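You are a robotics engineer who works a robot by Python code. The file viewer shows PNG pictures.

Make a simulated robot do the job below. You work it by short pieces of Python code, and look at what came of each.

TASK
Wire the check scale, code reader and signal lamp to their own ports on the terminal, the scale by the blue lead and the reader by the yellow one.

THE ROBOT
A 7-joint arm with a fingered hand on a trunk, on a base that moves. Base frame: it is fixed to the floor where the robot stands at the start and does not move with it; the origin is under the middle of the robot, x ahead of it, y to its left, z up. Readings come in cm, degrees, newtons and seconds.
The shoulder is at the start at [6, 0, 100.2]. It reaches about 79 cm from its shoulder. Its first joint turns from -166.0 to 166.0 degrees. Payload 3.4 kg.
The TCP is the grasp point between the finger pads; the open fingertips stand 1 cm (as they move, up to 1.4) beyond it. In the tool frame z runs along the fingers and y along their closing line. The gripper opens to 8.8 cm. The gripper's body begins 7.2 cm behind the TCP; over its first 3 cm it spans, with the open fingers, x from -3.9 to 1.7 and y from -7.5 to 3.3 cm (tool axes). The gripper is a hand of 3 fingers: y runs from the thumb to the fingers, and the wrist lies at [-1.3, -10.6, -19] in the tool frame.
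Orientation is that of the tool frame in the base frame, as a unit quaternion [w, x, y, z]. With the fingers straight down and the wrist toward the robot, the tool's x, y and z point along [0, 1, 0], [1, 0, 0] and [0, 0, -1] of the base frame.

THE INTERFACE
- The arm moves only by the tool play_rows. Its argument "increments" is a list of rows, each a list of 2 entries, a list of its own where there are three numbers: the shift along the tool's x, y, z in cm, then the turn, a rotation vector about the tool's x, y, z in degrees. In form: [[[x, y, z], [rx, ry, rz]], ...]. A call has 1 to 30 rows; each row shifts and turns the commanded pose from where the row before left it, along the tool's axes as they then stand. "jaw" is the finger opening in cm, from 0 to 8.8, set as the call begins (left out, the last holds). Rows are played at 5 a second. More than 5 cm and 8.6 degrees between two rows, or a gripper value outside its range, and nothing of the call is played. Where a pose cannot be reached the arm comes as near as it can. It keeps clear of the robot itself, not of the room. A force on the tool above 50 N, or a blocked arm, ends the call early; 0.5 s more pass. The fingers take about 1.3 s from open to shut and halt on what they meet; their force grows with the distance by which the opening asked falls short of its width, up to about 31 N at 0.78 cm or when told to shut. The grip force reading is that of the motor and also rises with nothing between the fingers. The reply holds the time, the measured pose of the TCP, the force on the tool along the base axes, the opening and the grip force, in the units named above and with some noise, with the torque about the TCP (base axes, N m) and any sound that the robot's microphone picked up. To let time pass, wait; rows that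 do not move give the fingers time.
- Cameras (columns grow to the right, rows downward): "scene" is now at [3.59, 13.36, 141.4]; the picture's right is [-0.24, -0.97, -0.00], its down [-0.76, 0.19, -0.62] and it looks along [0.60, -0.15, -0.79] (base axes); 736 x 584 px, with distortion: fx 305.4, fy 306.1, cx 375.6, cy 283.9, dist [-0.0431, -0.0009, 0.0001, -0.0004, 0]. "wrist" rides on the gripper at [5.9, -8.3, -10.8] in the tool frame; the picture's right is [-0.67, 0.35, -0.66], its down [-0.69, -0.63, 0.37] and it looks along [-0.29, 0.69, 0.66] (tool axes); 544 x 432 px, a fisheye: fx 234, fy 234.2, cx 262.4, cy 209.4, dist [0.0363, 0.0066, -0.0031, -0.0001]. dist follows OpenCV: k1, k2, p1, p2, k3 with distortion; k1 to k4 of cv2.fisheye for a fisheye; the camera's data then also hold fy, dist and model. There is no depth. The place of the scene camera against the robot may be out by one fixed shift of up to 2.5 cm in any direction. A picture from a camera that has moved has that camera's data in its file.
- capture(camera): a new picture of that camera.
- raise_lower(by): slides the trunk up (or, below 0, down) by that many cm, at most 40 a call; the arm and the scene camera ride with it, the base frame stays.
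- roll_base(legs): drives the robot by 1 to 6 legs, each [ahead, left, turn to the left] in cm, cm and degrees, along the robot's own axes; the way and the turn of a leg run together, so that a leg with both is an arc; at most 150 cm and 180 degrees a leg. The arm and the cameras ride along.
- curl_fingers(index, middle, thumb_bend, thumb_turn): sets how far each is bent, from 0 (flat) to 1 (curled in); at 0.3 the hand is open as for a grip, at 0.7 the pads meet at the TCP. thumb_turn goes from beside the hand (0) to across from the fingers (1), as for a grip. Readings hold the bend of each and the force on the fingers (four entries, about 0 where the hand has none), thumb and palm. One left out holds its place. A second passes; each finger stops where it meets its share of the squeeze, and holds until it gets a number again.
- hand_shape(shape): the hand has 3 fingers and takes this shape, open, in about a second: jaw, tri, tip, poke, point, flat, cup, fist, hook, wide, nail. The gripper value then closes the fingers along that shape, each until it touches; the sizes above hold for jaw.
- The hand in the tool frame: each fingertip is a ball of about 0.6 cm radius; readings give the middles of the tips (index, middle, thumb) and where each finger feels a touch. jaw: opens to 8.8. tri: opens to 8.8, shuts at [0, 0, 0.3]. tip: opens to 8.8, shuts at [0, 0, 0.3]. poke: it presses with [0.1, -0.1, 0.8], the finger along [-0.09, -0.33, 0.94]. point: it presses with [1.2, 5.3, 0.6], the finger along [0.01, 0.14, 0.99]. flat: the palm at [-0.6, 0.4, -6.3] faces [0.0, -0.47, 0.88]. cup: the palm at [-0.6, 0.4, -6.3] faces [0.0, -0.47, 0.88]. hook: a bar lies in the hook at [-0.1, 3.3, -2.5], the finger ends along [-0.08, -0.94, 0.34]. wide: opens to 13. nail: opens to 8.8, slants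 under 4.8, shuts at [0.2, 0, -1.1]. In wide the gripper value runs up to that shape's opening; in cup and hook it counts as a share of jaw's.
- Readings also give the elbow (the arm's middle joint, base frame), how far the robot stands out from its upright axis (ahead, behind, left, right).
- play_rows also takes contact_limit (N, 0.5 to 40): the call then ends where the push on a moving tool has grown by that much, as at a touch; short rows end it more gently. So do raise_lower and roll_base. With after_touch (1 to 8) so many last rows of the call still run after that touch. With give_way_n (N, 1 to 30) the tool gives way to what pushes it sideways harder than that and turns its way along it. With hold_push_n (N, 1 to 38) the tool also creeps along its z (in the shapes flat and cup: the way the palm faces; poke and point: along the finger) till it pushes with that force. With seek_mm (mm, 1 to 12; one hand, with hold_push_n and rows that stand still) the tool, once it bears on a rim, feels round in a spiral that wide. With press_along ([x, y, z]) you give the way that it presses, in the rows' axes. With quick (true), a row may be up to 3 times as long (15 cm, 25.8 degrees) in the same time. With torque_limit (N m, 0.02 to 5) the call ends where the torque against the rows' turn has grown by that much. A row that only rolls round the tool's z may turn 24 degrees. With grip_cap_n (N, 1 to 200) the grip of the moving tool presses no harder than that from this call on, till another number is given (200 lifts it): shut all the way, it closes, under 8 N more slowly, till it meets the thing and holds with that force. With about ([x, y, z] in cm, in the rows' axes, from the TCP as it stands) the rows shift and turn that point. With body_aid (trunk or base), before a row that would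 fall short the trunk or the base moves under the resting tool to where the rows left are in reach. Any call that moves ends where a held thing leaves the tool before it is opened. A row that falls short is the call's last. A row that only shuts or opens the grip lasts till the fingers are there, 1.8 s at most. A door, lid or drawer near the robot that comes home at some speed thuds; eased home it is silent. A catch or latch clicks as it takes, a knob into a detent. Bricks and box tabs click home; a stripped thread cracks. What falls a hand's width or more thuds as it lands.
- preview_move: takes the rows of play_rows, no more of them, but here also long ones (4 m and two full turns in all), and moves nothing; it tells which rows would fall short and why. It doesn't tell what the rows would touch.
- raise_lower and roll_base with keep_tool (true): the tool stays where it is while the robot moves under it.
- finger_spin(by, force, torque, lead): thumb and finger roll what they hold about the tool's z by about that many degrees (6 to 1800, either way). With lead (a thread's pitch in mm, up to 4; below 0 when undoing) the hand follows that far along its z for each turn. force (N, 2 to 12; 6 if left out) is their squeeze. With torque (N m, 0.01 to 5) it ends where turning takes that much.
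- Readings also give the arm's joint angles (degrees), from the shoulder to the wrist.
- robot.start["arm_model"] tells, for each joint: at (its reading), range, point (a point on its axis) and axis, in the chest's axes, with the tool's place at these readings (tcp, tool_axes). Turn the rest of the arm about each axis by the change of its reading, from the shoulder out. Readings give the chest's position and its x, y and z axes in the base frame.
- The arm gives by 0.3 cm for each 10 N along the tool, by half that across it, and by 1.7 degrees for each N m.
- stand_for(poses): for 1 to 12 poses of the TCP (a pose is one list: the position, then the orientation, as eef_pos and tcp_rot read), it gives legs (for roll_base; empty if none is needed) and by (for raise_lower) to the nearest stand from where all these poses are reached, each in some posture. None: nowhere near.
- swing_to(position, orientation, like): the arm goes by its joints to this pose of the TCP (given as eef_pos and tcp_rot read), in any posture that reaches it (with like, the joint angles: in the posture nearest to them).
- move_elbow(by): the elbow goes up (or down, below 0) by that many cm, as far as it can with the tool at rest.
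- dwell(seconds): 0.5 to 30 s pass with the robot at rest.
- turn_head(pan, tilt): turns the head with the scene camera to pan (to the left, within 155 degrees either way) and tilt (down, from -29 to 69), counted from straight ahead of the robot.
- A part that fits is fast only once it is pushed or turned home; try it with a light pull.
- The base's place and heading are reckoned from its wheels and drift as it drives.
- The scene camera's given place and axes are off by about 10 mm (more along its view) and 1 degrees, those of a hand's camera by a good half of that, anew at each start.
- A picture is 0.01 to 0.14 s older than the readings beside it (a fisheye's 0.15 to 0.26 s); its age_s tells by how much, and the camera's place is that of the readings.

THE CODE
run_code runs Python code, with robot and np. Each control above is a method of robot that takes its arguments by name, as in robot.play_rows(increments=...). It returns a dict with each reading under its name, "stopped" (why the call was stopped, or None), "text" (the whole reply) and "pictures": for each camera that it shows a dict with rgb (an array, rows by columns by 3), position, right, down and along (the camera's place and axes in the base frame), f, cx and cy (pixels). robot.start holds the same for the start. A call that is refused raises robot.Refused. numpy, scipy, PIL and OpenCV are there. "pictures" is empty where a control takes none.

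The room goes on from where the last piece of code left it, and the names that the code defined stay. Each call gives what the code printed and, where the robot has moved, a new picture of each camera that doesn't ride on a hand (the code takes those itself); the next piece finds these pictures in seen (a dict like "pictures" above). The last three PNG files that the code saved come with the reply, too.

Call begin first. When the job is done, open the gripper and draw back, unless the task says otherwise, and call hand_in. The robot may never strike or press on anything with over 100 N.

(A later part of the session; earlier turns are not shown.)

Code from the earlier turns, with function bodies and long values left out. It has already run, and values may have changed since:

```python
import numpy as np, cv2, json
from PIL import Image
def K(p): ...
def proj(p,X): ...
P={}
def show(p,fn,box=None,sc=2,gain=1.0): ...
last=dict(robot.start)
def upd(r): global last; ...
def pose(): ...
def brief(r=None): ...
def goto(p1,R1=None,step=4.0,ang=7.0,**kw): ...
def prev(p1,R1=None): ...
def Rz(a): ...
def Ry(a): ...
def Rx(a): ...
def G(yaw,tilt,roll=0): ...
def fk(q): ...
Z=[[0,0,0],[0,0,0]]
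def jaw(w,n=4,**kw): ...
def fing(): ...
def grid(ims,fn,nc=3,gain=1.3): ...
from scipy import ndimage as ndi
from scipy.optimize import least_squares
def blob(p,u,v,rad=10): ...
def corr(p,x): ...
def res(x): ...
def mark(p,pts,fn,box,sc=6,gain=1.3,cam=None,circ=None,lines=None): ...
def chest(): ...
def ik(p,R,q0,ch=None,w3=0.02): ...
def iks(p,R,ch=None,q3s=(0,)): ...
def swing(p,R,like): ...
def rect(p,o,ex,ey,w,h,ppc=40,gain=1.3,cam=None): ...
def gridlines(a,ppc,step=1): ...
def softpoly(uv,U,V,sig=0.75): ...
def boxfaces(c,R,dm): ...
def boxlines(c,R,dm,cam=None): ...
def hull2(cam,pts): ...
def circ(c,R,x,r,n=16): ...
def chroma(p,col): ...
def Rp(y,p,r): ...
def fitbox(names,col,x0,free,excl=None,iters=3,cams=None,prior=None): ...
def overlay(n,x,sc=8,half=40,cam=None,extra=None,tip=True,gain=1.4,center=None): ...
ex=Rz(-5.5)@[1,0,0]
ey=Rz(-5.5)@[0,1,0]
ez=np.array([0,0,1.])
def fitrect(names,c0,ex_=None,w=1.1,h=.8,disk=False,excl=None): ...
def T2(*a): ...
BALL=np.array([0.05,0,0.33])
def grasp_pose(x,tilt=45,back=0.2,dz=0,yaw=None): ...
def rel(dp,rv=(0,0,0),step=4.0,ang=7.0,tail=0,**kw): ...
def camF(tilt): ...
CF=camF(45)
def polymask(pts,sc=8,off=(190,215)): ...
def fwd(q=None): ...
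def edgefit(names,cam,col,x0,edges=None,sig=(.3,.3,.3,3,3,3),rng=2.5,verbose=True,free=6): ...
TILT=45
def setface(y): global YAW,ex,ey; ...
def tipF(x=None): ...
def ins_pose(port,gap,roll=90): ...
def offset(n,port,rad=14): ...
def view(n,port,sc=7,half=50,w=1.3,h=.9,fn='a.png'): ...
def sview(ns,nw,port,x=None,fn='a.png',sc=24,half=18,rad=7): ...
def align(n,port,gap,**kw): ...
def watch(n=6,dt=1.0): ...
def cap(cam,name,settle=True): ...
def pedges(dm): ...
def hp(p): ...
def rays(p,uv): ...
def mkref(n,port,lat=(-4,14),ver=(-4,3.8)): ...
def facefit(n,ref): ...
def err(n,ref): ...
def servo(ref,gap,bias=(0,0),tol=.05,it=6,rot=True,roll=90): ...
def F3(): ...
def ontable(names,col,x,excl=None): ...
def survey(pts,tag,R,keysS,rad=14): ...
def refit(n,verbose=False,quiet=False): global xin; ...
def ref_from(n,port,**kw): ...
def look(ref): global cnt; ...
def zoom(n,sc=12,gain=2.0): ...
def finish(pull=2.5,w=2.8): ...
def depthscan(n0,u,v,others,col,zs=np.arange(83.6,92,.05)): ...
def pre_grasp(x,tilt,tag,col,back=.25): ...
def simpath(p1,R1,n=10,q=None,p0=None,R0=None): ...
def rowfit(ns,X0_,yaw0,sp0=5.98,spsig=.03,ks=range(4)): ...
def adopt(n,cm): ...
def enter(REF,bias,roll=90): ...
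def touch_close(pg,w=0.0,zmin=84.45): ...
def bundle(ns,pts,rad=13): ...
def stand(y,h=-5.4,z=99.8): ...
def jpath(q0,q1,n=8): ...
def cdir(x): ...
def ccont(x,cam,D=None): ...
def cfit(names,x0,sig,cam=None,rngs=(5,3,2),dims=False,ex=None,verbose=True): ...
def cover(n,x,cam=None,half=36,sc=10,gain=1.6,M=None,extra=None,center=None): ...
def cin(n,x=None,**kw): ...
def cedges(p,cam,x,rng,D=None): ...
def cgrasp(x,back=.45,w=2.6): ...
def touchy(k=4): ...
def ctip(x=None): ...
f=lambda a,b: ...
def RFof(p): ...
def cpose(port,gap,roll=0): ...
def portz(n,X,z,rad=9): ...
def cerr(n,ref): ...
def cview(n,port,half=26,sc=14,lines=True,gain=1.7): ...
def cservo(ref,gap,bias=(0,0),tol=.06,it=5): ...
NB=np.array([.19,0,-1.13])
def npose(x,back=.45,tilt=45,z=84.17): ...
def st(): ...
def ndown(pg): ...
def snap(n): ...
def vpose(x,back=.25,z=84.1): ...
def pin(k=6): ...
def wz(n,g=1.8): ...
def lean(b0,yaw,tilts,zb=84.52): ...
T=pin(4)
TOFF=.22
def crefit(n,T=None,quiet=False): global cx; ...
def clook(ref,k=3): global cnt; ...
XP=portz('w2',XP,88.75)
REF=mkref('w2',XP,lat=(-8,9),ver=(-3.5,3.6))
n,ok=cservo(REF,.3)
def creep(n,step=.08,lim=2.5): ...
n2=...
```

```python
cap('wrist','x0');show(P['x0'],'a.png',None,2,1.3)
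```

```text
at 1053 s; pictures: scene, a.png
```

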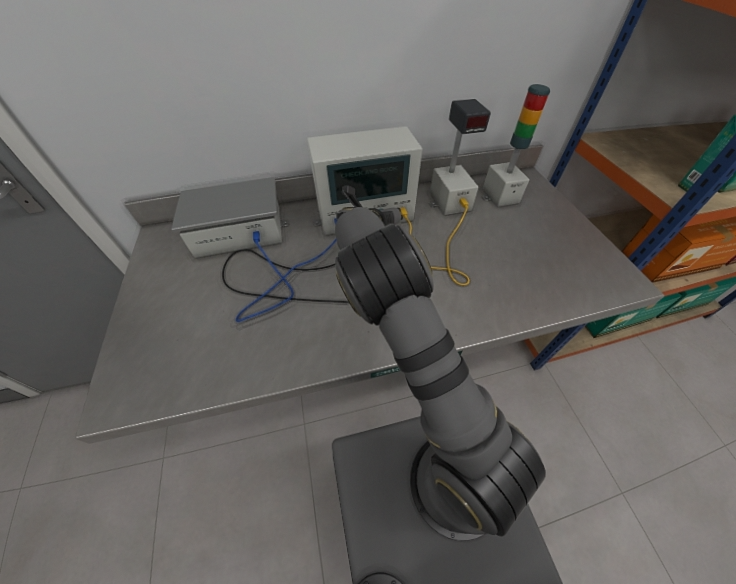

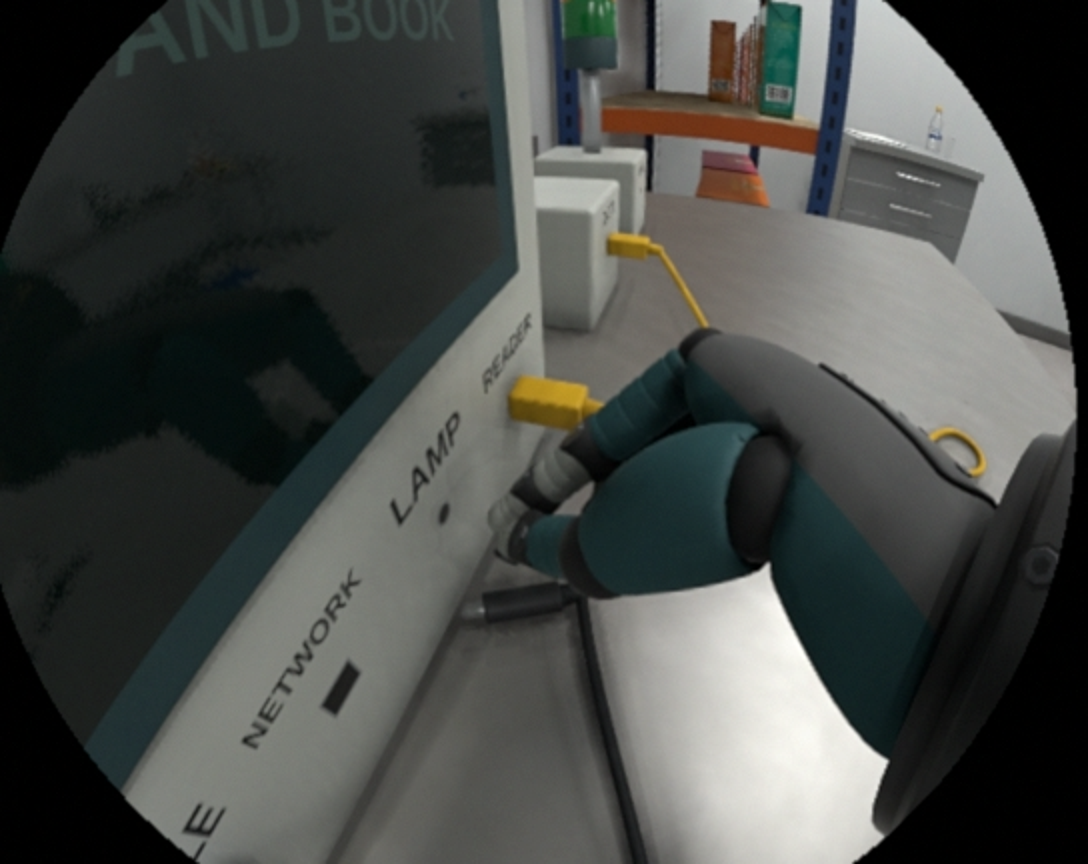

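```python
rel(-ex*6+ez*1,step=1.5,contact_limit=3);jaw(0.3,4,grip_cap_n=4);cap('wrist','x1')
Image.fromarray(gridlines(rect(P['x1'],[62,-50,84.15],[0,-1,0],[-1,0,0],16,16,50),50)).save('a.png')
```

```text
at 1058 s; pictures: scene, a.png
```

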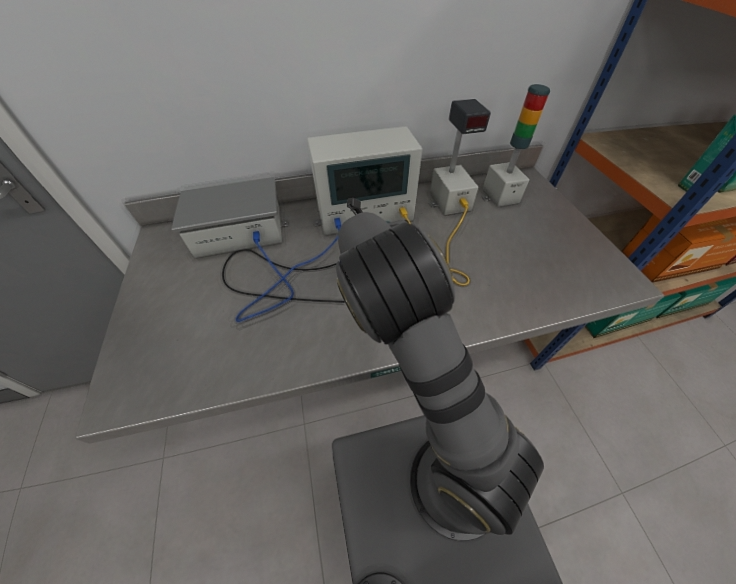

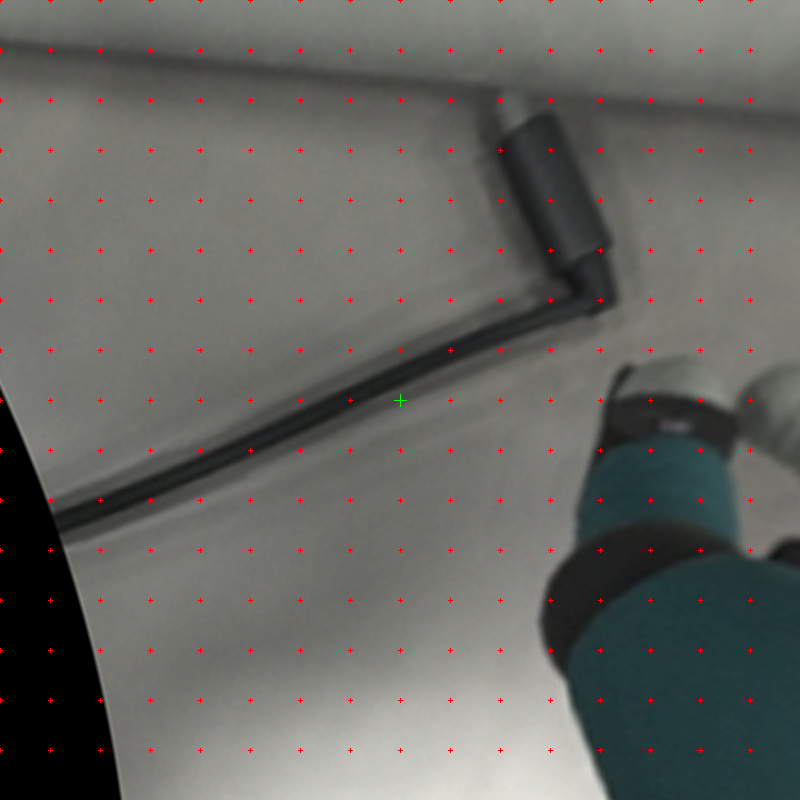

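```python
R1=G(-5,32);c=np.array([64.0,-49.9,84.35])-R1@BALL
goto(c+[0,0,3],R1,step=1.5,ang=4,contact_limit=4)
goto(np.r_[c[:2],84.72],R1,step=.4,contact_limit=2);st()
r=rel([-11,2.0,0],step=.5,contact_limit=3);st()
rel([0.6,0,.3],step=.3);rel([0,0,5],step=1.5)
r=upd(robot.hand_shape(shape='nail'));jaw(2.0,7)
goto([52,-50.5,88.5],G(-5,30),step=1.5,contact_limit=3);cap('wrist','x2')
Image.fromarray(gridlines(rect(P['x2'],[55,-52,84.13],[0,-1,0],[-1,0,0],14,14,50),50)).save('b.png')
```

```text
[ 63.75 -49.96  84.64] F None ff [0.0, 0.0, 0.0, 0.0, 0.0, 0.1] tips [0.14, 0.82, 0.29] [0.02, -0.73, 0.21] touch None w 0.47 0.0
[ 52.7  -47.83  84.53] F None ff [0.0, 0.0, 0.0, 0.0, 0.0, 0.0] tips [0.14, 0.82, 0.29] [0.02, -0.73, 0.21] touch None w 0.47 0.1
at 1077 s; pictures: scene, b.png
```

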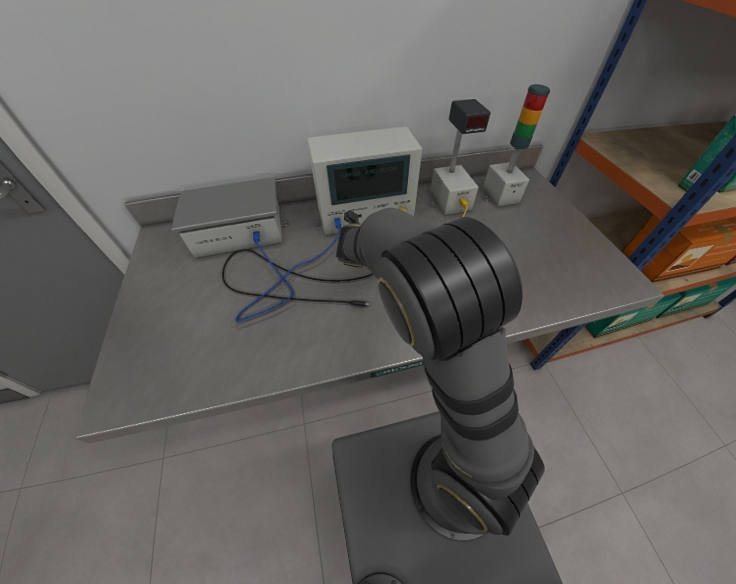

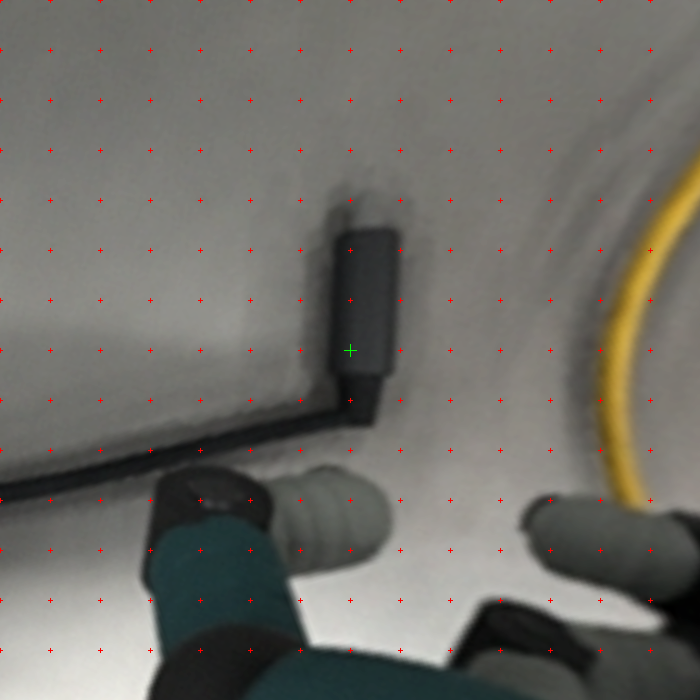

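```python
cedges.table=True;cedges.hi=50;CD=[2.75,.585,.95,.275]
xA=cfit(['x2'],[55.9,-52.3,84.13,-3,0],(1,1,.01,8,.1),rngs=(3,2));im=[cover('x2',xA,half=50,sc=6,M=cfit.M[0][1])]
pg,Rg=npose(xA,back=.9,tilt=32)
goto(pg+[0,0,3],Rg,step=1.5,ang=4,contact_limit=4);goto(pg+[0,0,1.3],Rg,step=.5,contact_limit=2);cap('wrist','x3')
x2=cfit(['x3'],xA,(1,1,.01,3,.1),rngs=(3,2));im.append(cover('x3',x2,half=50,sc=6,M=cfit.M[0][1]))
pg,Rg=npose((xA+x2)/2,back=.9,tilt=32);print(pg);ndown(pg);cap('wrist','x4');im.append(cover('x4',x2,half=50,sc=6));grid(im,'a.png',3,1)
```

```text
cfit [ 55.9  -52.28  84.13  -2.74  -0.  ] [2.75 0.58 0.95 0.28] n [18] rms px 0.16
cfit [ 55.88 -52.15  84.13  -3.18  -0.  ] [2.75 0.58 0.95 0.28] n [8] rms px 0.05
[ 55.42908164 -52.19310775  83.11102099]
[ 55.63 -52.36  83.57] F None ff [0.0, 0.1, 0.0, 0.0, 0.0, 0.0] tips [0.24, 1.59, -1.1] [0.19, -1.66, -1.17] touch None w 2.05 0.0
[ 55.46 -52.25  83.13] F [0.46, -0.15, 2.78] ff [1.8, 0.3, 0.0, 0.1, 1.0, 0.0] tips [0.24, 1.59, -1.1] [0.19, -1.66, -1.17] touch [[-0.26, 1.44, -0.6], None, [-0.23, -1.91, -0.47]] w 2.05 0.2
at 1086 s; pictures: scene, a.png
```

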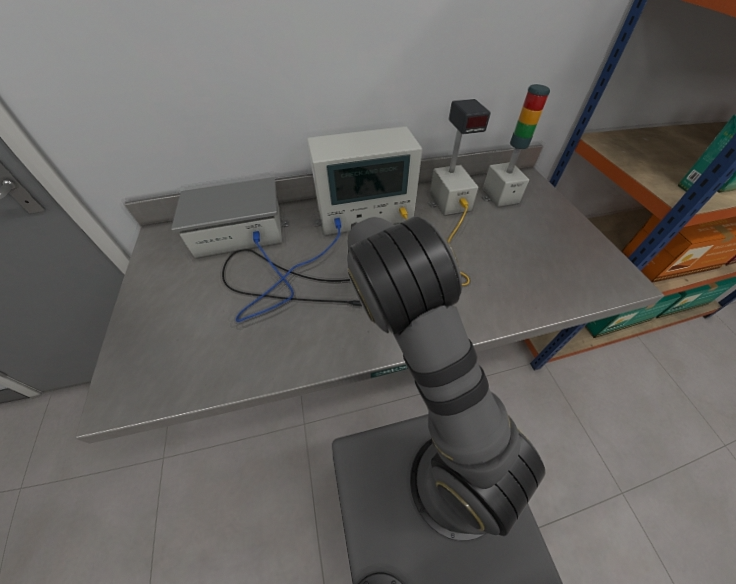

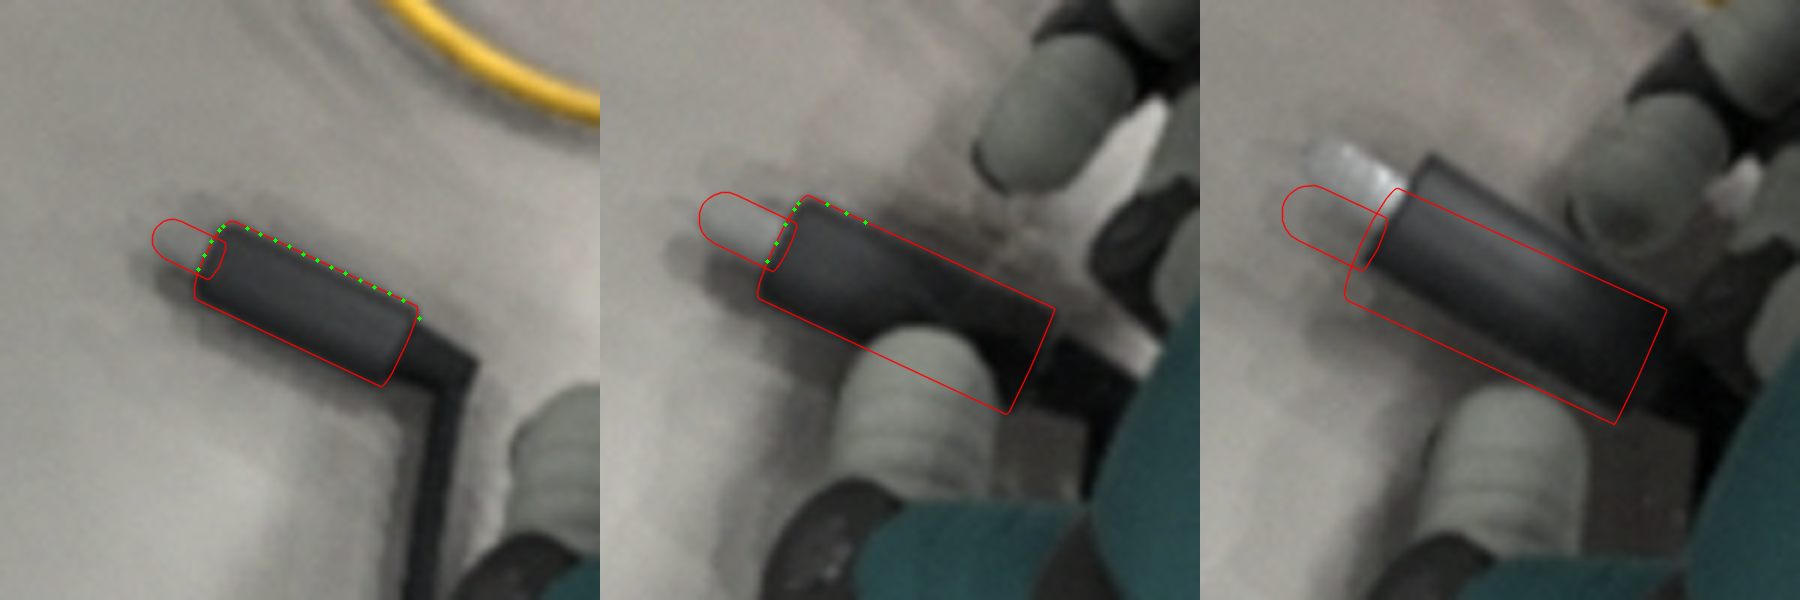

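```python
rel([0,0,1.5],step=.3);cap('wrist','x5')
x2=cfit(['x5'],xA,(1,1,.01,3,.1),rngs=(4,3,2));im=[cover('x5',x2,half=50,sc=6,M=cfit.M[0][1])]
jaw(1.6,4)
pg,Rg=npose(x2,back=1.85,tilt=41);print(pg)
goto(pg+[0,0,1.4],Rg,step=.5,ang=3,contact_limit=2);ndown(pg);cap('wrist','x6');im.append(cover('x6',x2,half=50,sc=6,center=x2[:3]-cdir(x2)*.8))
grid(im,'a.png',3,1)
```

```text
cfit [ 55.88 -52.2   84.13  -3.15  -0.  ] [2.75 0.58 0.95 0.28] n [9] rms px 0.04
[ 54.63080206 -52.13472224  83.19252696]
[ 54.49 -52.11  83.72] F None ff [0.0, 0.1, 0.0, 0.0, 0.0, 0.0] tips [0.24, 1.4, -1.04] [0.18, -1.46, -1.06] touch None w 1.58 0.0
[ 54.49 -52.15  83.22] F [0.41, -0.88, 2.48] ff [2.8, 0.1, 0.1, 0.0, 0.0, 0.0] tips [0.24, 1.4, -1.04] [0.16, -1.51, -1.26] touch [[-0.18, 1.46, -0.45], None, None] w 1.62 0.1
at 1097 s; pictures: scene, a.png
```

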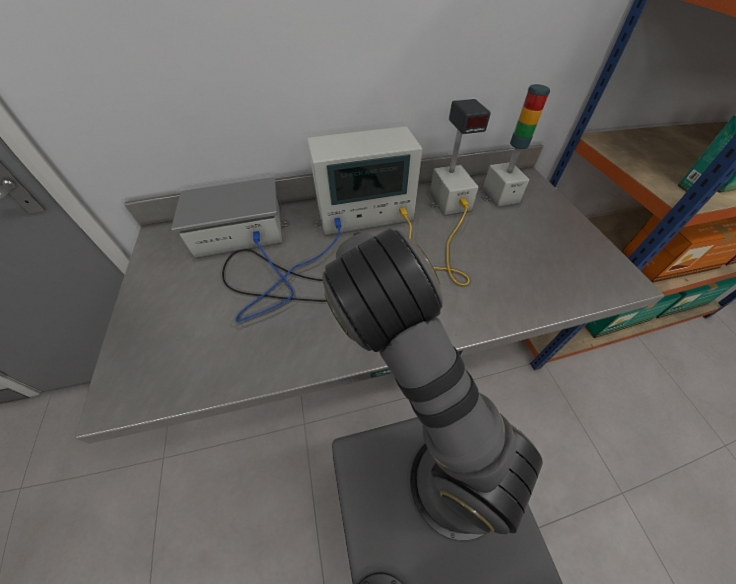

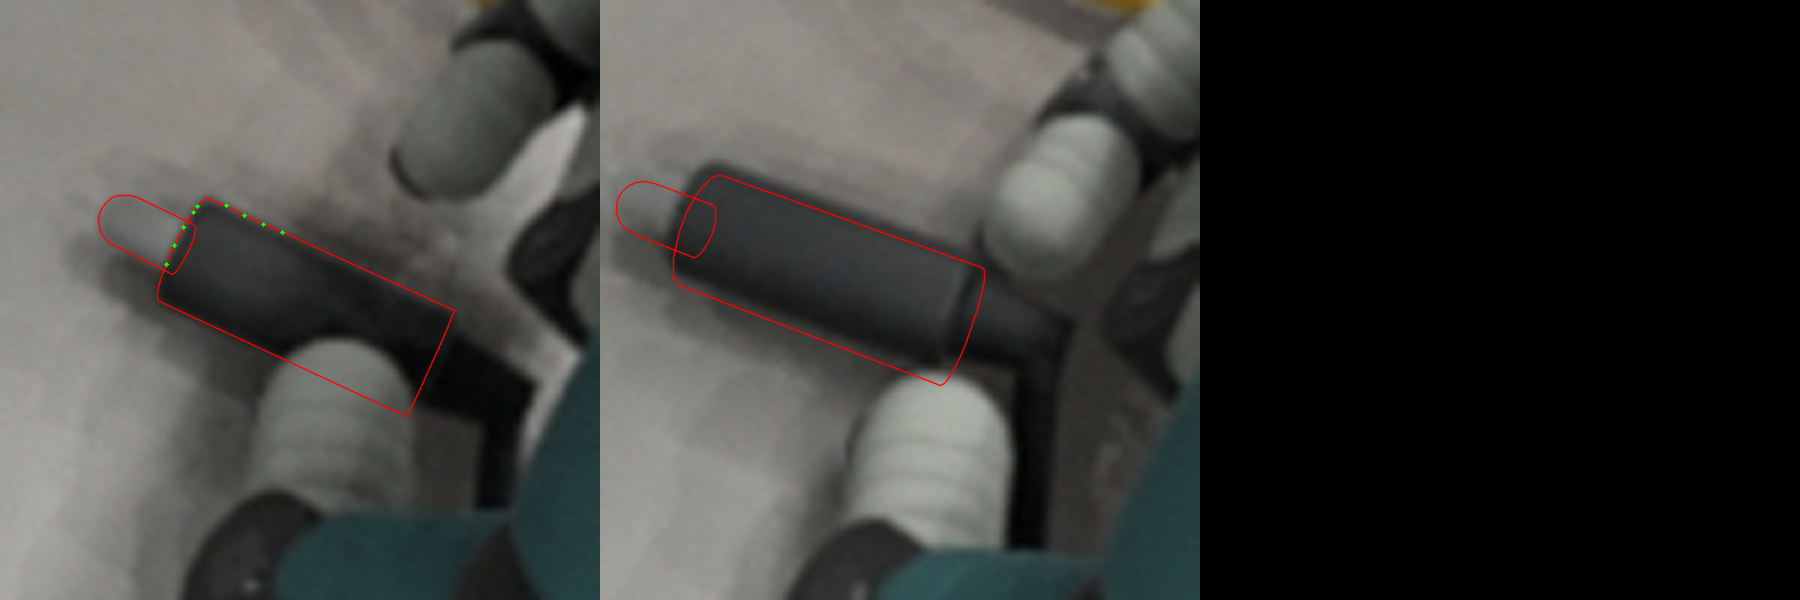

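```python
def wz(n,g=1.7): return cv2.resize(np.clip(P[n]['rgb'][195:295,210:310]*g,0,255).astype(np.uint8),None,fx=6,fy=6,interpolation=cv2.INTER_CUBIC)
def touchy(k=4):
    T=[]
    for i in range(k):
        r=upd(robot.play_rows(increments=[Z]));t=r.get('touch')
        if t and t[0] and t[2]: T.append([t[0],t[2]])
    return np.array(T).mean(0) if T else np.full((2,3),np.nan)
im=[]
jaw(0,10,grip_cap_n=6);st();cap('wrist','y0');im.append(wz('y0'))
rel([0,0,.7],step=.25);pin(3);cap('wrist','y1');im.append(wz('y1'))
for c in(12,20,31):
    if not last.get('touch'): break
    jaw(0,6,grip_cap_n=c);upd(robot.dwell(seconds=2));pin(3);cap('wrist','y%d'%c);im.append(wz('y%d'%c))
grid(im,'a.png',3,1)
```

```text
[ 54.54 -52.12  83.24] F [-0.02, -0.28, 2.32] ff [4.5, 0.0, 0.0, 0.0, 5.0, 0.1] tips [0.26, 0.8, -1.07] [0.23, -1.13, -1.11] touch [[0.39, 0.5, -0.8], None, [0.36, -0.92, -0.75]] w 0.69 4.3
t 1101.7 touch [[0.36, 0.38, -0.81], [0.51, -0.67, -0.61]] balls [ 0.28  0.65 -0.97] [ 0.22 -1.12 -1.13] sep 1.77 ff 3.1
t 1106.4 touch [[0.49, 0.4, -0.71], [0.6, -0.71, -0.61]] balls [ 0.28  0.65 -0.97] [ 0.22 -1.12 -1.13] sep 1.77 ff 5.0
t 1111.1 touch [[0.5, 0.43, -0.59], [0.58, -0.72, -0.44]] balls [ 0.28  0.65 -0.97] [ 0.18 -1.04 -1.07] sep 1.69 ff 8.7
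t 1115.8 touch [[0.29, 0.19, -1.04], [0.28, -0.51, -0.97]] balls [ 0.34  0.49 -1.09] [ 0.1  -0.86 -1.05] sep 1.35 ff 12.2
at 1116 s; pictures: scene, a.png
```

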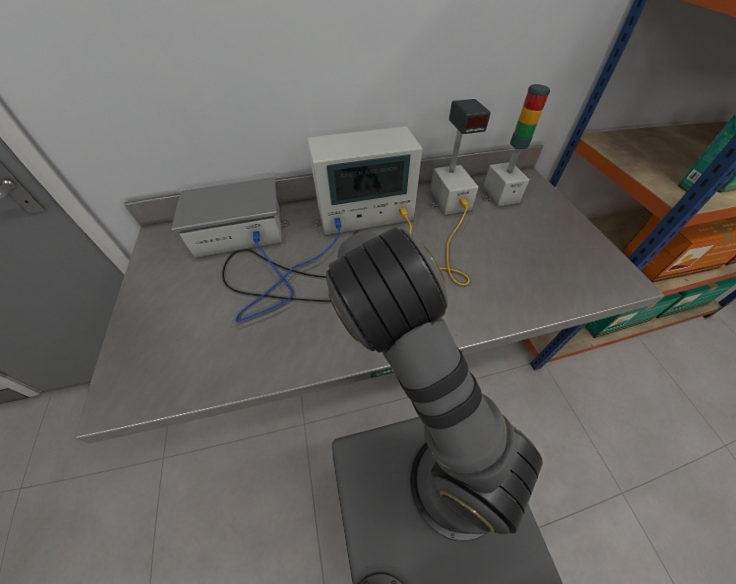

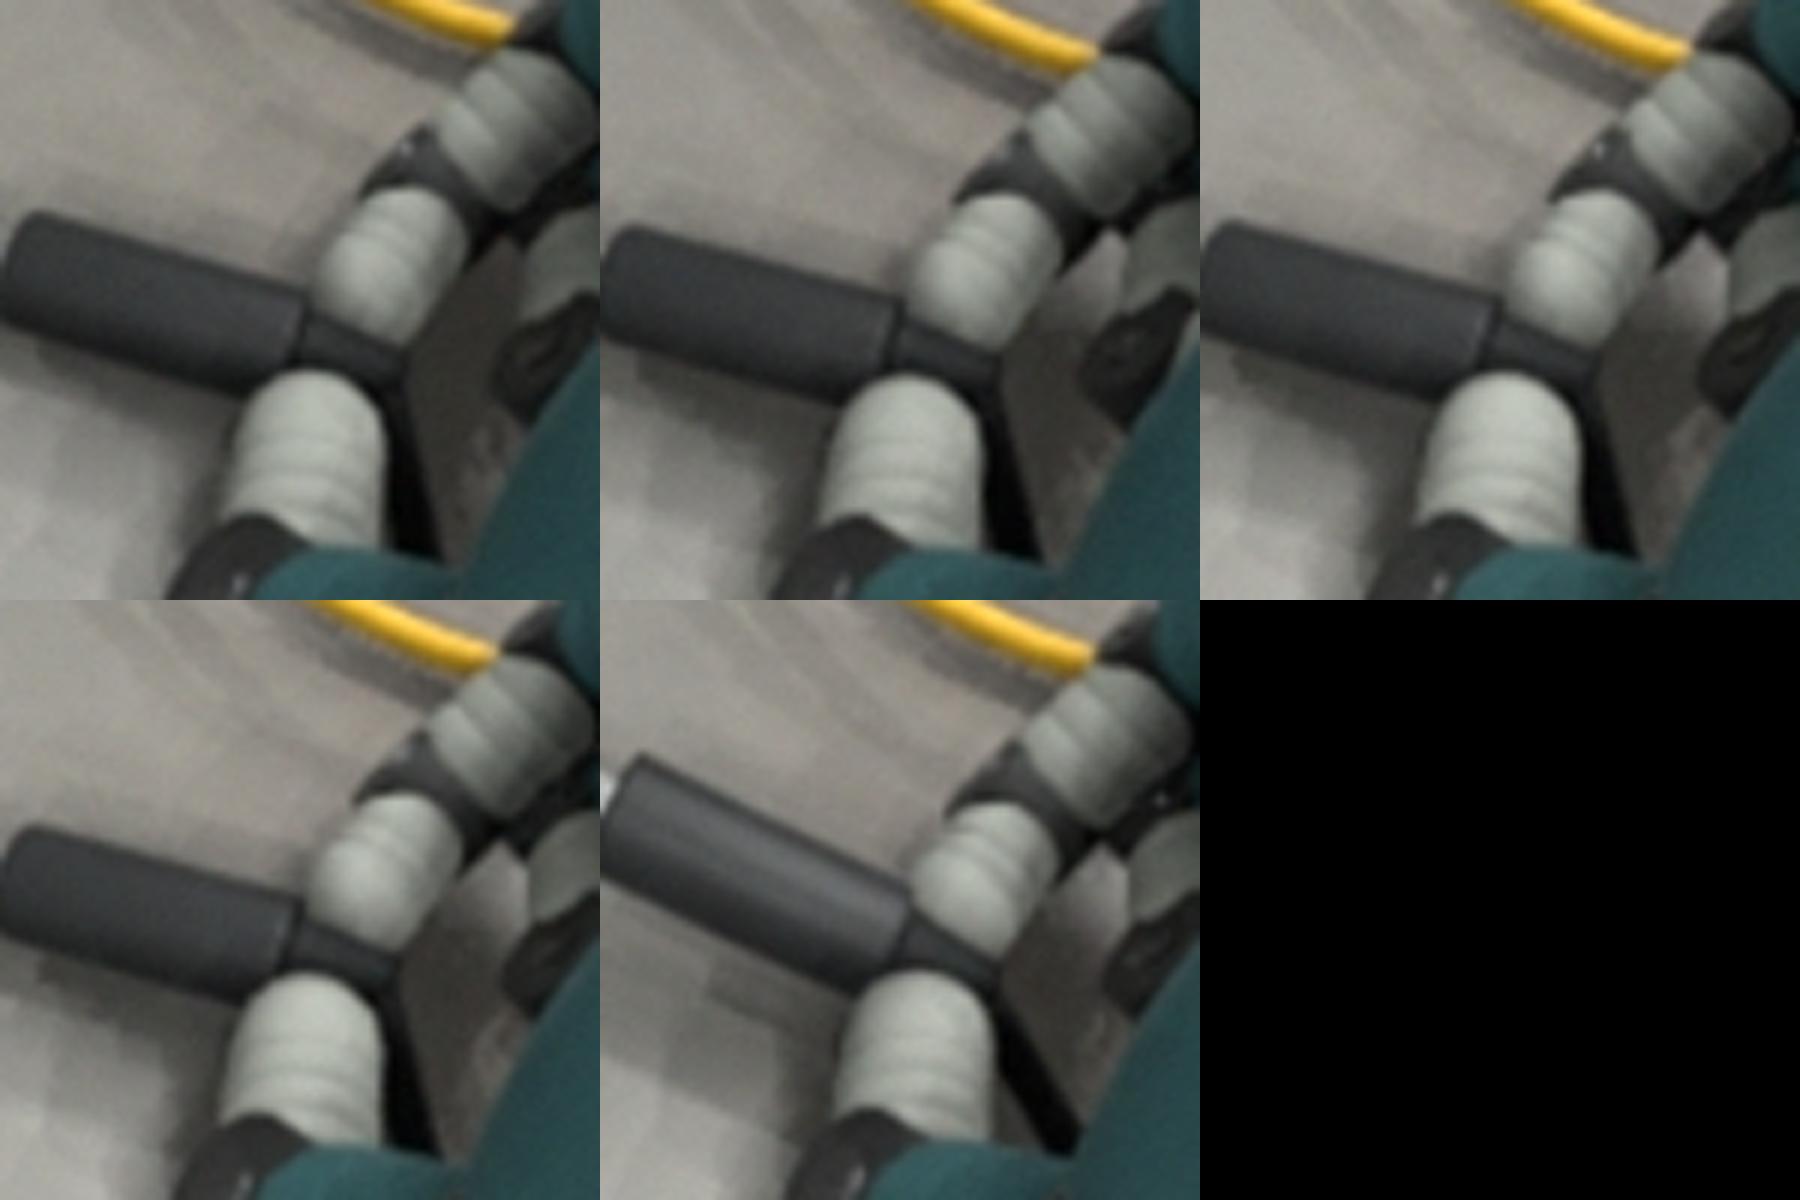

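```python
im=[]
for i in range(2):
    upd(robot.dwell(seconds=3));T=pin(3);cap('wrist','z%d'%i)
cedges.table=False;cedges.hi=45;CD=[2.67,.57,.92,.27]
def nfit(n,x0,T,quiet=False,sa=(10,10)):
    # plug axis passes through the pinch point (touch mid, shifted into the camera's frame)
    m=G(0,TILT)@T.mean(0)+np.array([-.11,.22,.37]);x=np.array(x0,float)
    p=P[n]
    for rng in(6,3,2):
        M=[k for k in cedges(p,CF,x,rng) if not NEX[int(round(k[1][1])),int(round(k[1][0]))]]
        def f(z):
            uv=proj(CF,ccont(z,CF)[0]);a=cdir(z);d=m-z[:3];d-=a*(d@a)
            return np.r_[[(uv[i]-e)@nn/(.4 if k<2 else .7) for i,e,nn,k in M],d/.08,(z[3:]-np.array(x0)[3:])/np.array(sa)]
        s=least_squares(f,x,loss='soft_l1');x=s.x
    cfit.M=[(CF,M)];J=s.jac;C=np.linalg.inv(J.T@J)
    if not quiet: print('nfit',x.round(2),'+-',np.sqrt(np.diag(C)).round(2),'pinch',m.round(2),'behind',round((x[:3]-m)@cdir(x),2),'n',len(M),'rms',np.std(s.fun[:len(M)]).round(2))
    return x
NEX=np.zeros((432,544),bool);NEX[:,252:]=True;NEX[256:,244:]=True
cx=nfit('z1',[1.2,.1,1.7,-3,15],T)
grid([wz('y31'),wz('z1'),cin('z1',half=50,sc=6,M=cfit.M[0][1])],'a.png',3,1)
```

```text
t 1120.2 touch [[0.33, 0.18, -0.96], [0.3, -0.5, -1.03]] balls [ 0.34  0.49 -1.09] [ 0.1  -0.86 -1.05] sep 1.35 ff 12.4
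t 1124.6 touch [[0.33, 0.15, -1.01], [0.32, -0.48, -0.99]] balls [ 0.34  0.49 -1.09] [ 0.1  -0.86 -1.05] sep 1.35 ff 12.4
nfit [ 1.19  0.55  2.13  6.   23.31] +- [0.03 0.05 0.07 2.02 2.57] pinch [-0.59  0.39  1.31] behind 1.96 n 27 rms 0.23
at 1125 s; pictures: scene, a.png
```

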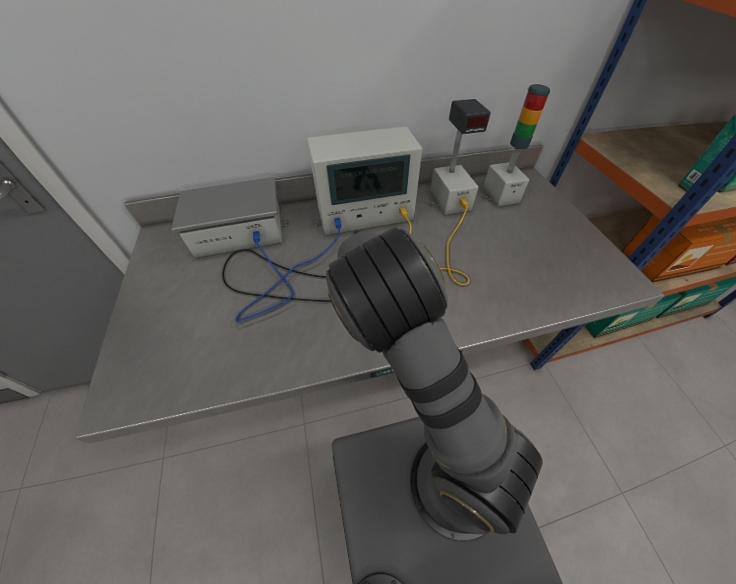

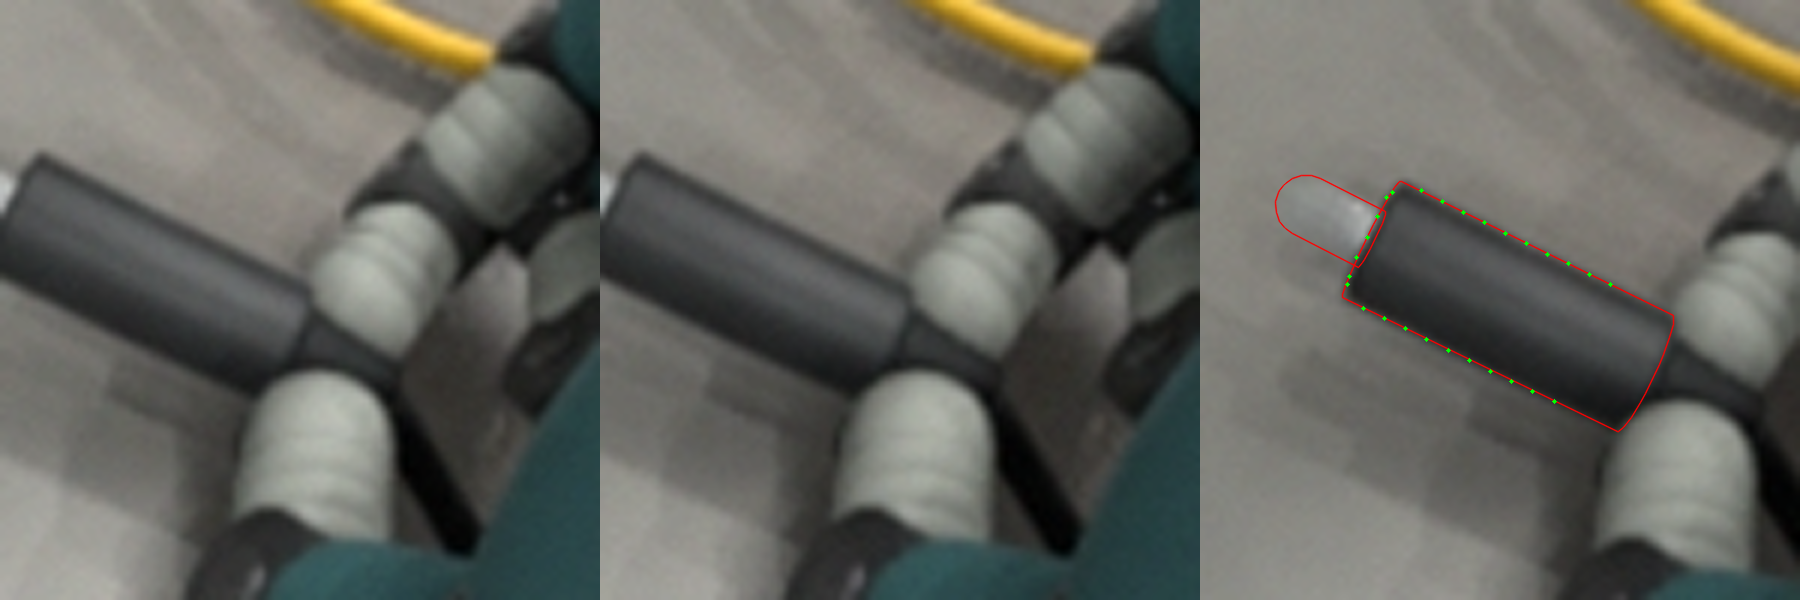

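```python
def ccont(x,cam,D=None):
    L,r,lp,rp=D or CD;c=np.array(x[:3]);a=cdir(x);out=[];nrm=[];kind=[]
    v=c-cam['position'];v/=np.linalg.norm(v);n=np.cross(a,v);n/=np.linalg.norm(n);m=np.cross(a,n)
    for sg in(1,-1):
        for s in np.linspace(-L/2+.2,L/2-.2,ccont.n): out.append(c+s*a+sg*r*n);nrm.append(sg*n);kind.append(0)
    for e in(1,-1):
        ce=c+e*a*L/2;w=ce-cam['position'];w/=np.linalg.norm(w);t=np.cross(w,n);t*=np.sign(t@a)*e
        mm=m*np.sign(m@t)
        for ph in np.radians([-50,-40,40,50] if e<0 else [-50,-40,-20,0,20,40,50]):
            out.append(ce+r*(np.cos(ph)*mm+np.sin(ph)*n));tg=-np.sin(ph)*mm+np.cos(ph)*n;nn=np.cross(w,tg);nrm.append(nn*np.sign(nn@t)/np.linalg.norm(nn));kind.append(1 if abs(ph)>.5 else 2)
    return np.array(out),np.array(nrm),np.array(kind)
ccont.n=30
def sides(n,x,cam=None,D=None):
    # sub-pixel half-height edge positions on both long sides
    cam=cam or CF;lum=P[n]['rgb'].astype(float).mean(2);X,N,K=ccont(x,cam,D);k=K==0;X,N=X[k],N[k];uv=proj(cam,X);n2=proj(cam,X+.05*N)-uv;n2/=np.linalg.norm(n2,axis=1)[:,None]
    s=np.arange(-3.5,3.51,.05);q=uv[:,None,:]+s[None,:,None]*n2[:,None,:];pr=ndi.map_coordinates(lum,[q[...,1],q[...,0]],order=3)
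    lo=pr[:,(s>-3)&(s<-2.2)].mean(1);hi=pr[:,(s>2.2)&(s<3)].mean(1);w=np.abs(s)<2.2
    off=2.2-((pr[:,w]-lo[:,None])/(hi-lo)[:,None]).sum(1)*.05
    return off.reshape(2,-1),lo.reshape(2,-1),hi.reshape(2,-1)
np.set_printoptions(linewidth=220,suppress=True)
for n in['y31','z0','z1']:
    x=nfit(n,cx,T);off,lo,hi=sides(n,x);w=off.sum(0);t=np.linspace(-1,1,30);print('  width err fit',np.polyfit(t[6:],w[6:],1).round(2),'rms',np.std(w[6:]).round(2))
print(off.round(1),lo.round(),hi.round())
T1=np.array([[0.36,0.38,-0.81],[0.51,-0.67,-0.61]])
for n in['y1','y12','y20']:
    x=nfit(n,[1.3,.3,1.3,0,2],T1);off,lo,hi=sides(n,x);w=off.sum(0);print('  width err fit',np.polyfit(t[6:],w[6:],1).round(2),'rms',np.std(w[6:]).round(2))
print(off.round(1),lo.round(),hi.round())
```

```text
nfit [ 1.18  0.56  2.15  6.54 23.84] +- [0.03 0.03 0.04 1.64 2.07] pinch [-0.59  0.39  1.31] behind 1.97 n 58 rms 0.19
  width err fit [-0.1   0.45] rms 0.15
nfit [ 1.18  0.56  2.15  6.47 23.96] +- [0.03 0.03 0.04 1.63 2.05] pinch [-0.59  0.39  1.31] behind 1.97 n 58 rms 0.2
  width err fit [-0.19  0.46] rms 0.18
nfit [ 1.18  0.56  2.15  6.55 24.02] +- [0.03 0.03 0.04 1.63 2.04] pinch [-0.59  0.39  1.31] behind 1.97 n 56 rms 0.19
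  width err fit [-0.14  0.47] rms 0.19
[[-0.2 -0.2 -0.   0.   0.   0.   0.1  0.   0.1  0.   0.   0.   0.2  0.2  0.3  0.1  0.1  0.1  0.1  0.2  0.1  0.1 -0.  -0.1 -0.2  0.1  0.1  0.1  0.1  0.2]
 [ 0.4  0.5  0.6  0.6  0.6  0.5  0.5  0.4  0.5  0.6  0.6  0.4  0.6  0.4  0.4  0.   0.1  0.2  0.3  0.4  0.4  0.4  0.4  0.3  0.3  0.4  0.1  0.5  0.3  0.4]] [[15. 15. 15. 17. 18. 18. 20. 21. 21. 21. 22. 21. 22. 22. 21. 21. 21. 21. 21. 23. 22. 23. 24. 23. 23. 24. 23. 22. 23. 24.]
 [44. 44. 44. 44. 43. 43. 44. 44. 45. 45. 47. 45. 46. 46. 45. 45. 44. 45. 43. 43. 42. 42. 41. 42. 42. 43. 41. 42. 40. 40.]] [[36. 38. 39. 41. 42. 44. 45. 47. 47. 47. 47. 50. 52. 52. 55. 55. 56. 57. 56. 58. 57. 58. 59. 60. 60. 62. 63. 68. 69. 70.]
 [58. 65. 67. 71. 72. 71. 72. 71. 71. 72. 72. 72. 73. 71. 72. 71. 75. 74. 74. 74. 74. 74. 75. 75. 75. 74. 76. 79. 78. 78.]]
nfit [1.31 0.43 1.36 4.98 3.52] +- [0.06 0.07 0.1  2.53 3.46] pinch [-0.3   0.36  1.18] behind 1.62 n 34 rms 0.2
  width err fit [-0.03  0.46] rms 0.13
nfit [1.33 0.42 1.39 4.8  4.04] +- [0.06 0.07 0.09 2.36 3.26] pinch [-0.3   0.36  1.18] behind 1.65 n 36 rms 0.19
  width err fit [-0.22  0.45] rms 0.2
nfit [1.31 0.42 1.35 4.42 3.13] +- [0.06 0.06 0.09 2.34 3.24] pinch [-0.3   0.36  1.18] behind 1.62 n 36 rms 0.18
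  width err fit [-0.03  0.26] rms 0.17
[[-1.1 -0.  -0.3  0.2  0.1 -0.2 -0.2  0.1  0.2  0.3  0.2  0.2  0.3  0.3  0.1  0.3  0.  -0.2  0.1 -0.1  0.2  0.1  0.1 -0.1 -0.   0.  -0.2  0.2  0.3  0.2]
 [ 0.4  0.3  0.2  0.2  0.2  0.1  0.1  0.   0.   0.1  0.1  0.1  0.2  0.3  0.3  0.2  0.2  0.2  0.2  0.3  0.2  0.1  0.1  0.2  0.3  0.1  0.   0.1  0.1  0.2]] [[40. 17. 15. 16. 17. 17. 17. 19. 21. 22. 21. 19. 21. 20. 21. 22. 20. 20. 21. 21. 23. 22. 22. 22. 22. 22. 22. 22. 22. 21.]
 [37. 36. 37. 38. 38. 38. 37. 37. 38. 39. 37. 37. 36. 37. 37. 35. 36. 35. 35. 35. 35. 34. 34. 34. 36. 36. 36. 35. 36. 36.]] [[65. 41. 31. 36. 37. 37. 37. 37. 38. 39. 39. 38. 37. 37. 36. 36. 36. 35. 36. 35. 36. 36. 37. 35. 35. 36. 41. 51. 52. 50.]
 [59. 63. 69. 72. 74. 74. 74. 73. 73. 74. 73. 72. 72. 74. 75. 73. 75. 75. 74. 77. 78. 76. 76. 76. 77. 76. 77. 79. 80. 81.]]
at 1125 s; pictures: none, as the robot has not moved
```

```python
def segd(a,b,c,d):
    s=np.linspace(0,1,40)[:,None];A=a+(b-a)*s;B=c+(d-c)*np.linspace(0,1,12)[:,None];return np.linalg.norm(A[:,None]-B[None],axis=2).min()
def vis(port,st_,roll,q3,w0,cxx=None):
    x=cx if cxx is None else cxx
    RF=Rz(YAW)@Rx(roll)@(Rz(x[3])@Ry(-x[4])).T;p=port-ex*.5-RF@ctip(x);R=RF@G(0,TILT)
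    q,e=ik(p,R,np.array([0,40,q3,85]+w0,float),st_,w3=.3)
    if e>.5: return None
    c,Rc=st_;w=fk(q)[2]@Rc.T+c;cam=c+Rc@np.array([3.59,13.36,41.6]);tg=port-ex*2
    fl=p+R@np.array([-1.3,-5,-11.5])
    cl=min(segd(cam,tg,w[2],w[3])-7,segd(cam,tg,w[3],w[4])-7,segd(cam,tg,w[4],w[5])-5.5,segd(cam,tg,w[5],w[6])-5,segd(cam,tg,w[6],fl)-4.5,segd(cam,tg,fl,p+R@np.array([-.5,-2,-5]))-3)
    return round(cl,1),q.round().astype(int).tolist(),w[5].round().tolist(),w[3].round().tolist()
LP=np.array([64.45,-93.5,88.75]);out=[]
for y in(-55,-65,-75,-85):
  for roll in(0,20,40,60):
    for q3 in(-40,0,40):
      for w0 in([130,-40,-40],[-20,35,120],[60,40,60]):
        v=vis(LP,stand(y),roll,q3,w0)
        if v: out.append((v[0],y,roll,q3)+v[1:])
out.sort(key=lambda t:-t[0]);seen_=set()
for o_ in out:
    k=(o_[1],o_[2],o_[4][5]>0)
    if k not in seen_: seen_.add(k);print(o_)
```

```text
(np.float64(0.3), -75, 60, -40, [37, 63, 40, 46, 164, -70, -84], [52.0, -100.0, 106.0], [22.0, -90.0, 109.0])
(np.float64(0.3), -75, 60, 0, [21, 58, 0, 46, 22, 70, 82], [52.0, -100.0, 106.0], [24.0, -86.0, 111.0])
(np.float64(-0.1), -85, 60, -40, [32, 55, 41, 62, 164, -59, -72], [52.0, -100.0, 106.0], [22.0, -98.0, 113.0])
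(np.float64(-0.1), -85, 60, 0, [10, 49, 0, 62, 22, 60, 89], [52.0, -100.0, 106.0], [23.0, -92.0, 114.0])
(np.float64(-0.2), -65, 40, -40, [30, 66, 20, 31, 164, -71, -93], [53.0, -93.0, 108.0], [25.0, -79.0, 108.0])
(np.float64(-0.2), -65, 40, 0, [24, 64, 0, 32, 4, 70, 82], [53.0, -93.0, 108.0], [25.0, -78.0, 108.0])
(np.float64(-0.6), -75, 40, -40, [24, 51, 18, 57, 164, -60, -80], [53.0, -93.0, 108.0], [23.0, -85.0, 114.0])
(np.float64(-0.6), -75, 40, 0, [14, 50, 0, 57, 1, 59, 92], [53.0, -93.0, 108.0], [24.0, -83.0, 114.0])
(np.float64(-1.2), -65, 20, 40, [36, 59, 40, 52, 122, -63, -72], [53.0, -87.0, 107.0], [23.0, -80.0, 111.0])
(np.float64(-1.2), -65, 20, 40, [36, 59, 40, 52, -58, 63, 108], [53.0, -87.0, 107.0], [23.0, -80.0, 111.0])
(np.float64(-1.3), -85, 40, -40, [12, 46, 16, 65, 164, -56, -68], [53.0, -93.0, 108.0], [22.0, -91.0, 115.0])
(np.float64(-1.3), -85, 40, 0, [3, 46, 0, 65, -2, 56, 105], [53.0, -93.0, 108.0], [23.0, -89.0, 116.0])
(np.float64(-1.7), -85, 0, -40, [-31, 56, -37, 64, 164, -59, -60], [54.0, -81.0, 104.0], [24.0, -78.0, 112.0])
(np.float64(-1.7), -85, 0, -40, [-32, 57, -40, 64, -13, 58, 118], [54.0, -81.0, 104.0], [24.0, -77.0, 112.0])
(np.float64(-2.0), -75, 20, 40, [29, 53, 40, 64, 121, -64, -57], [53.0, -87.0, 107.0], [23.0, -86.0, 113.0])
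(np.float64(-2.0), -75, 20, 40, [29, 53, 40, 64, -59, 64, 123], [53.0, -87.0, 107.0], [23.0, -86.0, 113.0])
(np.float64(-2.3), -75, 0, -40, [-21, 54, -37, 68, 164, -50, -68], [54.0, -81.0, 104.0], [25.0, -72.0, 113.0])
(np.float64(-2.3), -75, 0, -40, [-22, 55, -40, 68, -13, 49, 111], [54.0, -81.0, 104.0], [25.0, -71.0, 113.0])
(np.float64(-2.6), -55, 0, -40, [6, 66, -40, 45, 2, 45, 86], [54.0, -81.0, 104.0], [28.0, -63.0, 108.0])
(np.float64(-2.6), -65, 0, -40, [-10, 58, -40, 62, -8, 44, 99], [54.0, -81.0, 104.0], [27.0, -66.0, 111.0])
(np.float64(-2.7), -85, 20, 40, [18, 52, 40, 66, 120, -69, -46], [53.0, -87.0, 107.0], [23.0, -92.0, 114.0])
(np.float64(-2.7), -85, 20, 40, [18, 52, 40, 66, -60, 69, 134], [53.0, -87.0, 107.0], [23.0, -92.0, 114.0])
(np.float64(-2.9), -65, 0, -40, [-6, 56, -33, 62, 164, -44, -77], [54.0, -81.0, 104.0], [27.0, -67.0, 112.0])
(np.float64(-3.9), -55, 0, -40, [12, 63, -25, 45, 164, -46, -87], [54.0, -81.0, 104.0], [28.0, -64.0, 109.0])
at 1125 s; pictures: none, as the robot has not moved
```

```python
ccont.n=12
R1=G(-6,24);p0,R0=pose();b=p0+R0@NB
goto(np.r_[b[:2],84.3]-R1@NB,R1,step=.2,ang=3,contact_limit=2);st()
jaw(1.7,6);rel([0,0,1.5],step=.4);goto(np.r_[b[:2],86.2]+[0.3,0,0]-G(-4,42)@NB,G(-4,42),step=.5,ang=3,contact_limit=2)
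cap('wrist','z2');cedges.table=True;cedges.hi=50;CD=[2.75,.585,.95,.275]
x2=cfit(['z2'],x2,(1,1,.01,6,.1),rngs=(7,4,2));im=[cover('z2',x2,half=50,sc=6,M=cfit.M[0][1])]
grid(im,'a.png',1,1)
```

```text
[ 54.17 -52.17  83.12] F None ff [12.6, 0.0, 0.0, 0.0, 13.2, 0.1] tips [0.34, 0.49, -1.09] [0.1, -0.86, -1.05] touch [[0.33, 0.18, -1.05], None, [0.33, -0.45, -0.95]] w 0.15 14.1
cfit [ 56.09 -52.41  84.13  -4.06  -0.  ] [2.75 0.58 0.95 0.28] n [13] rms px 0.08
at 1132 s; pictures: scene, a.png
```

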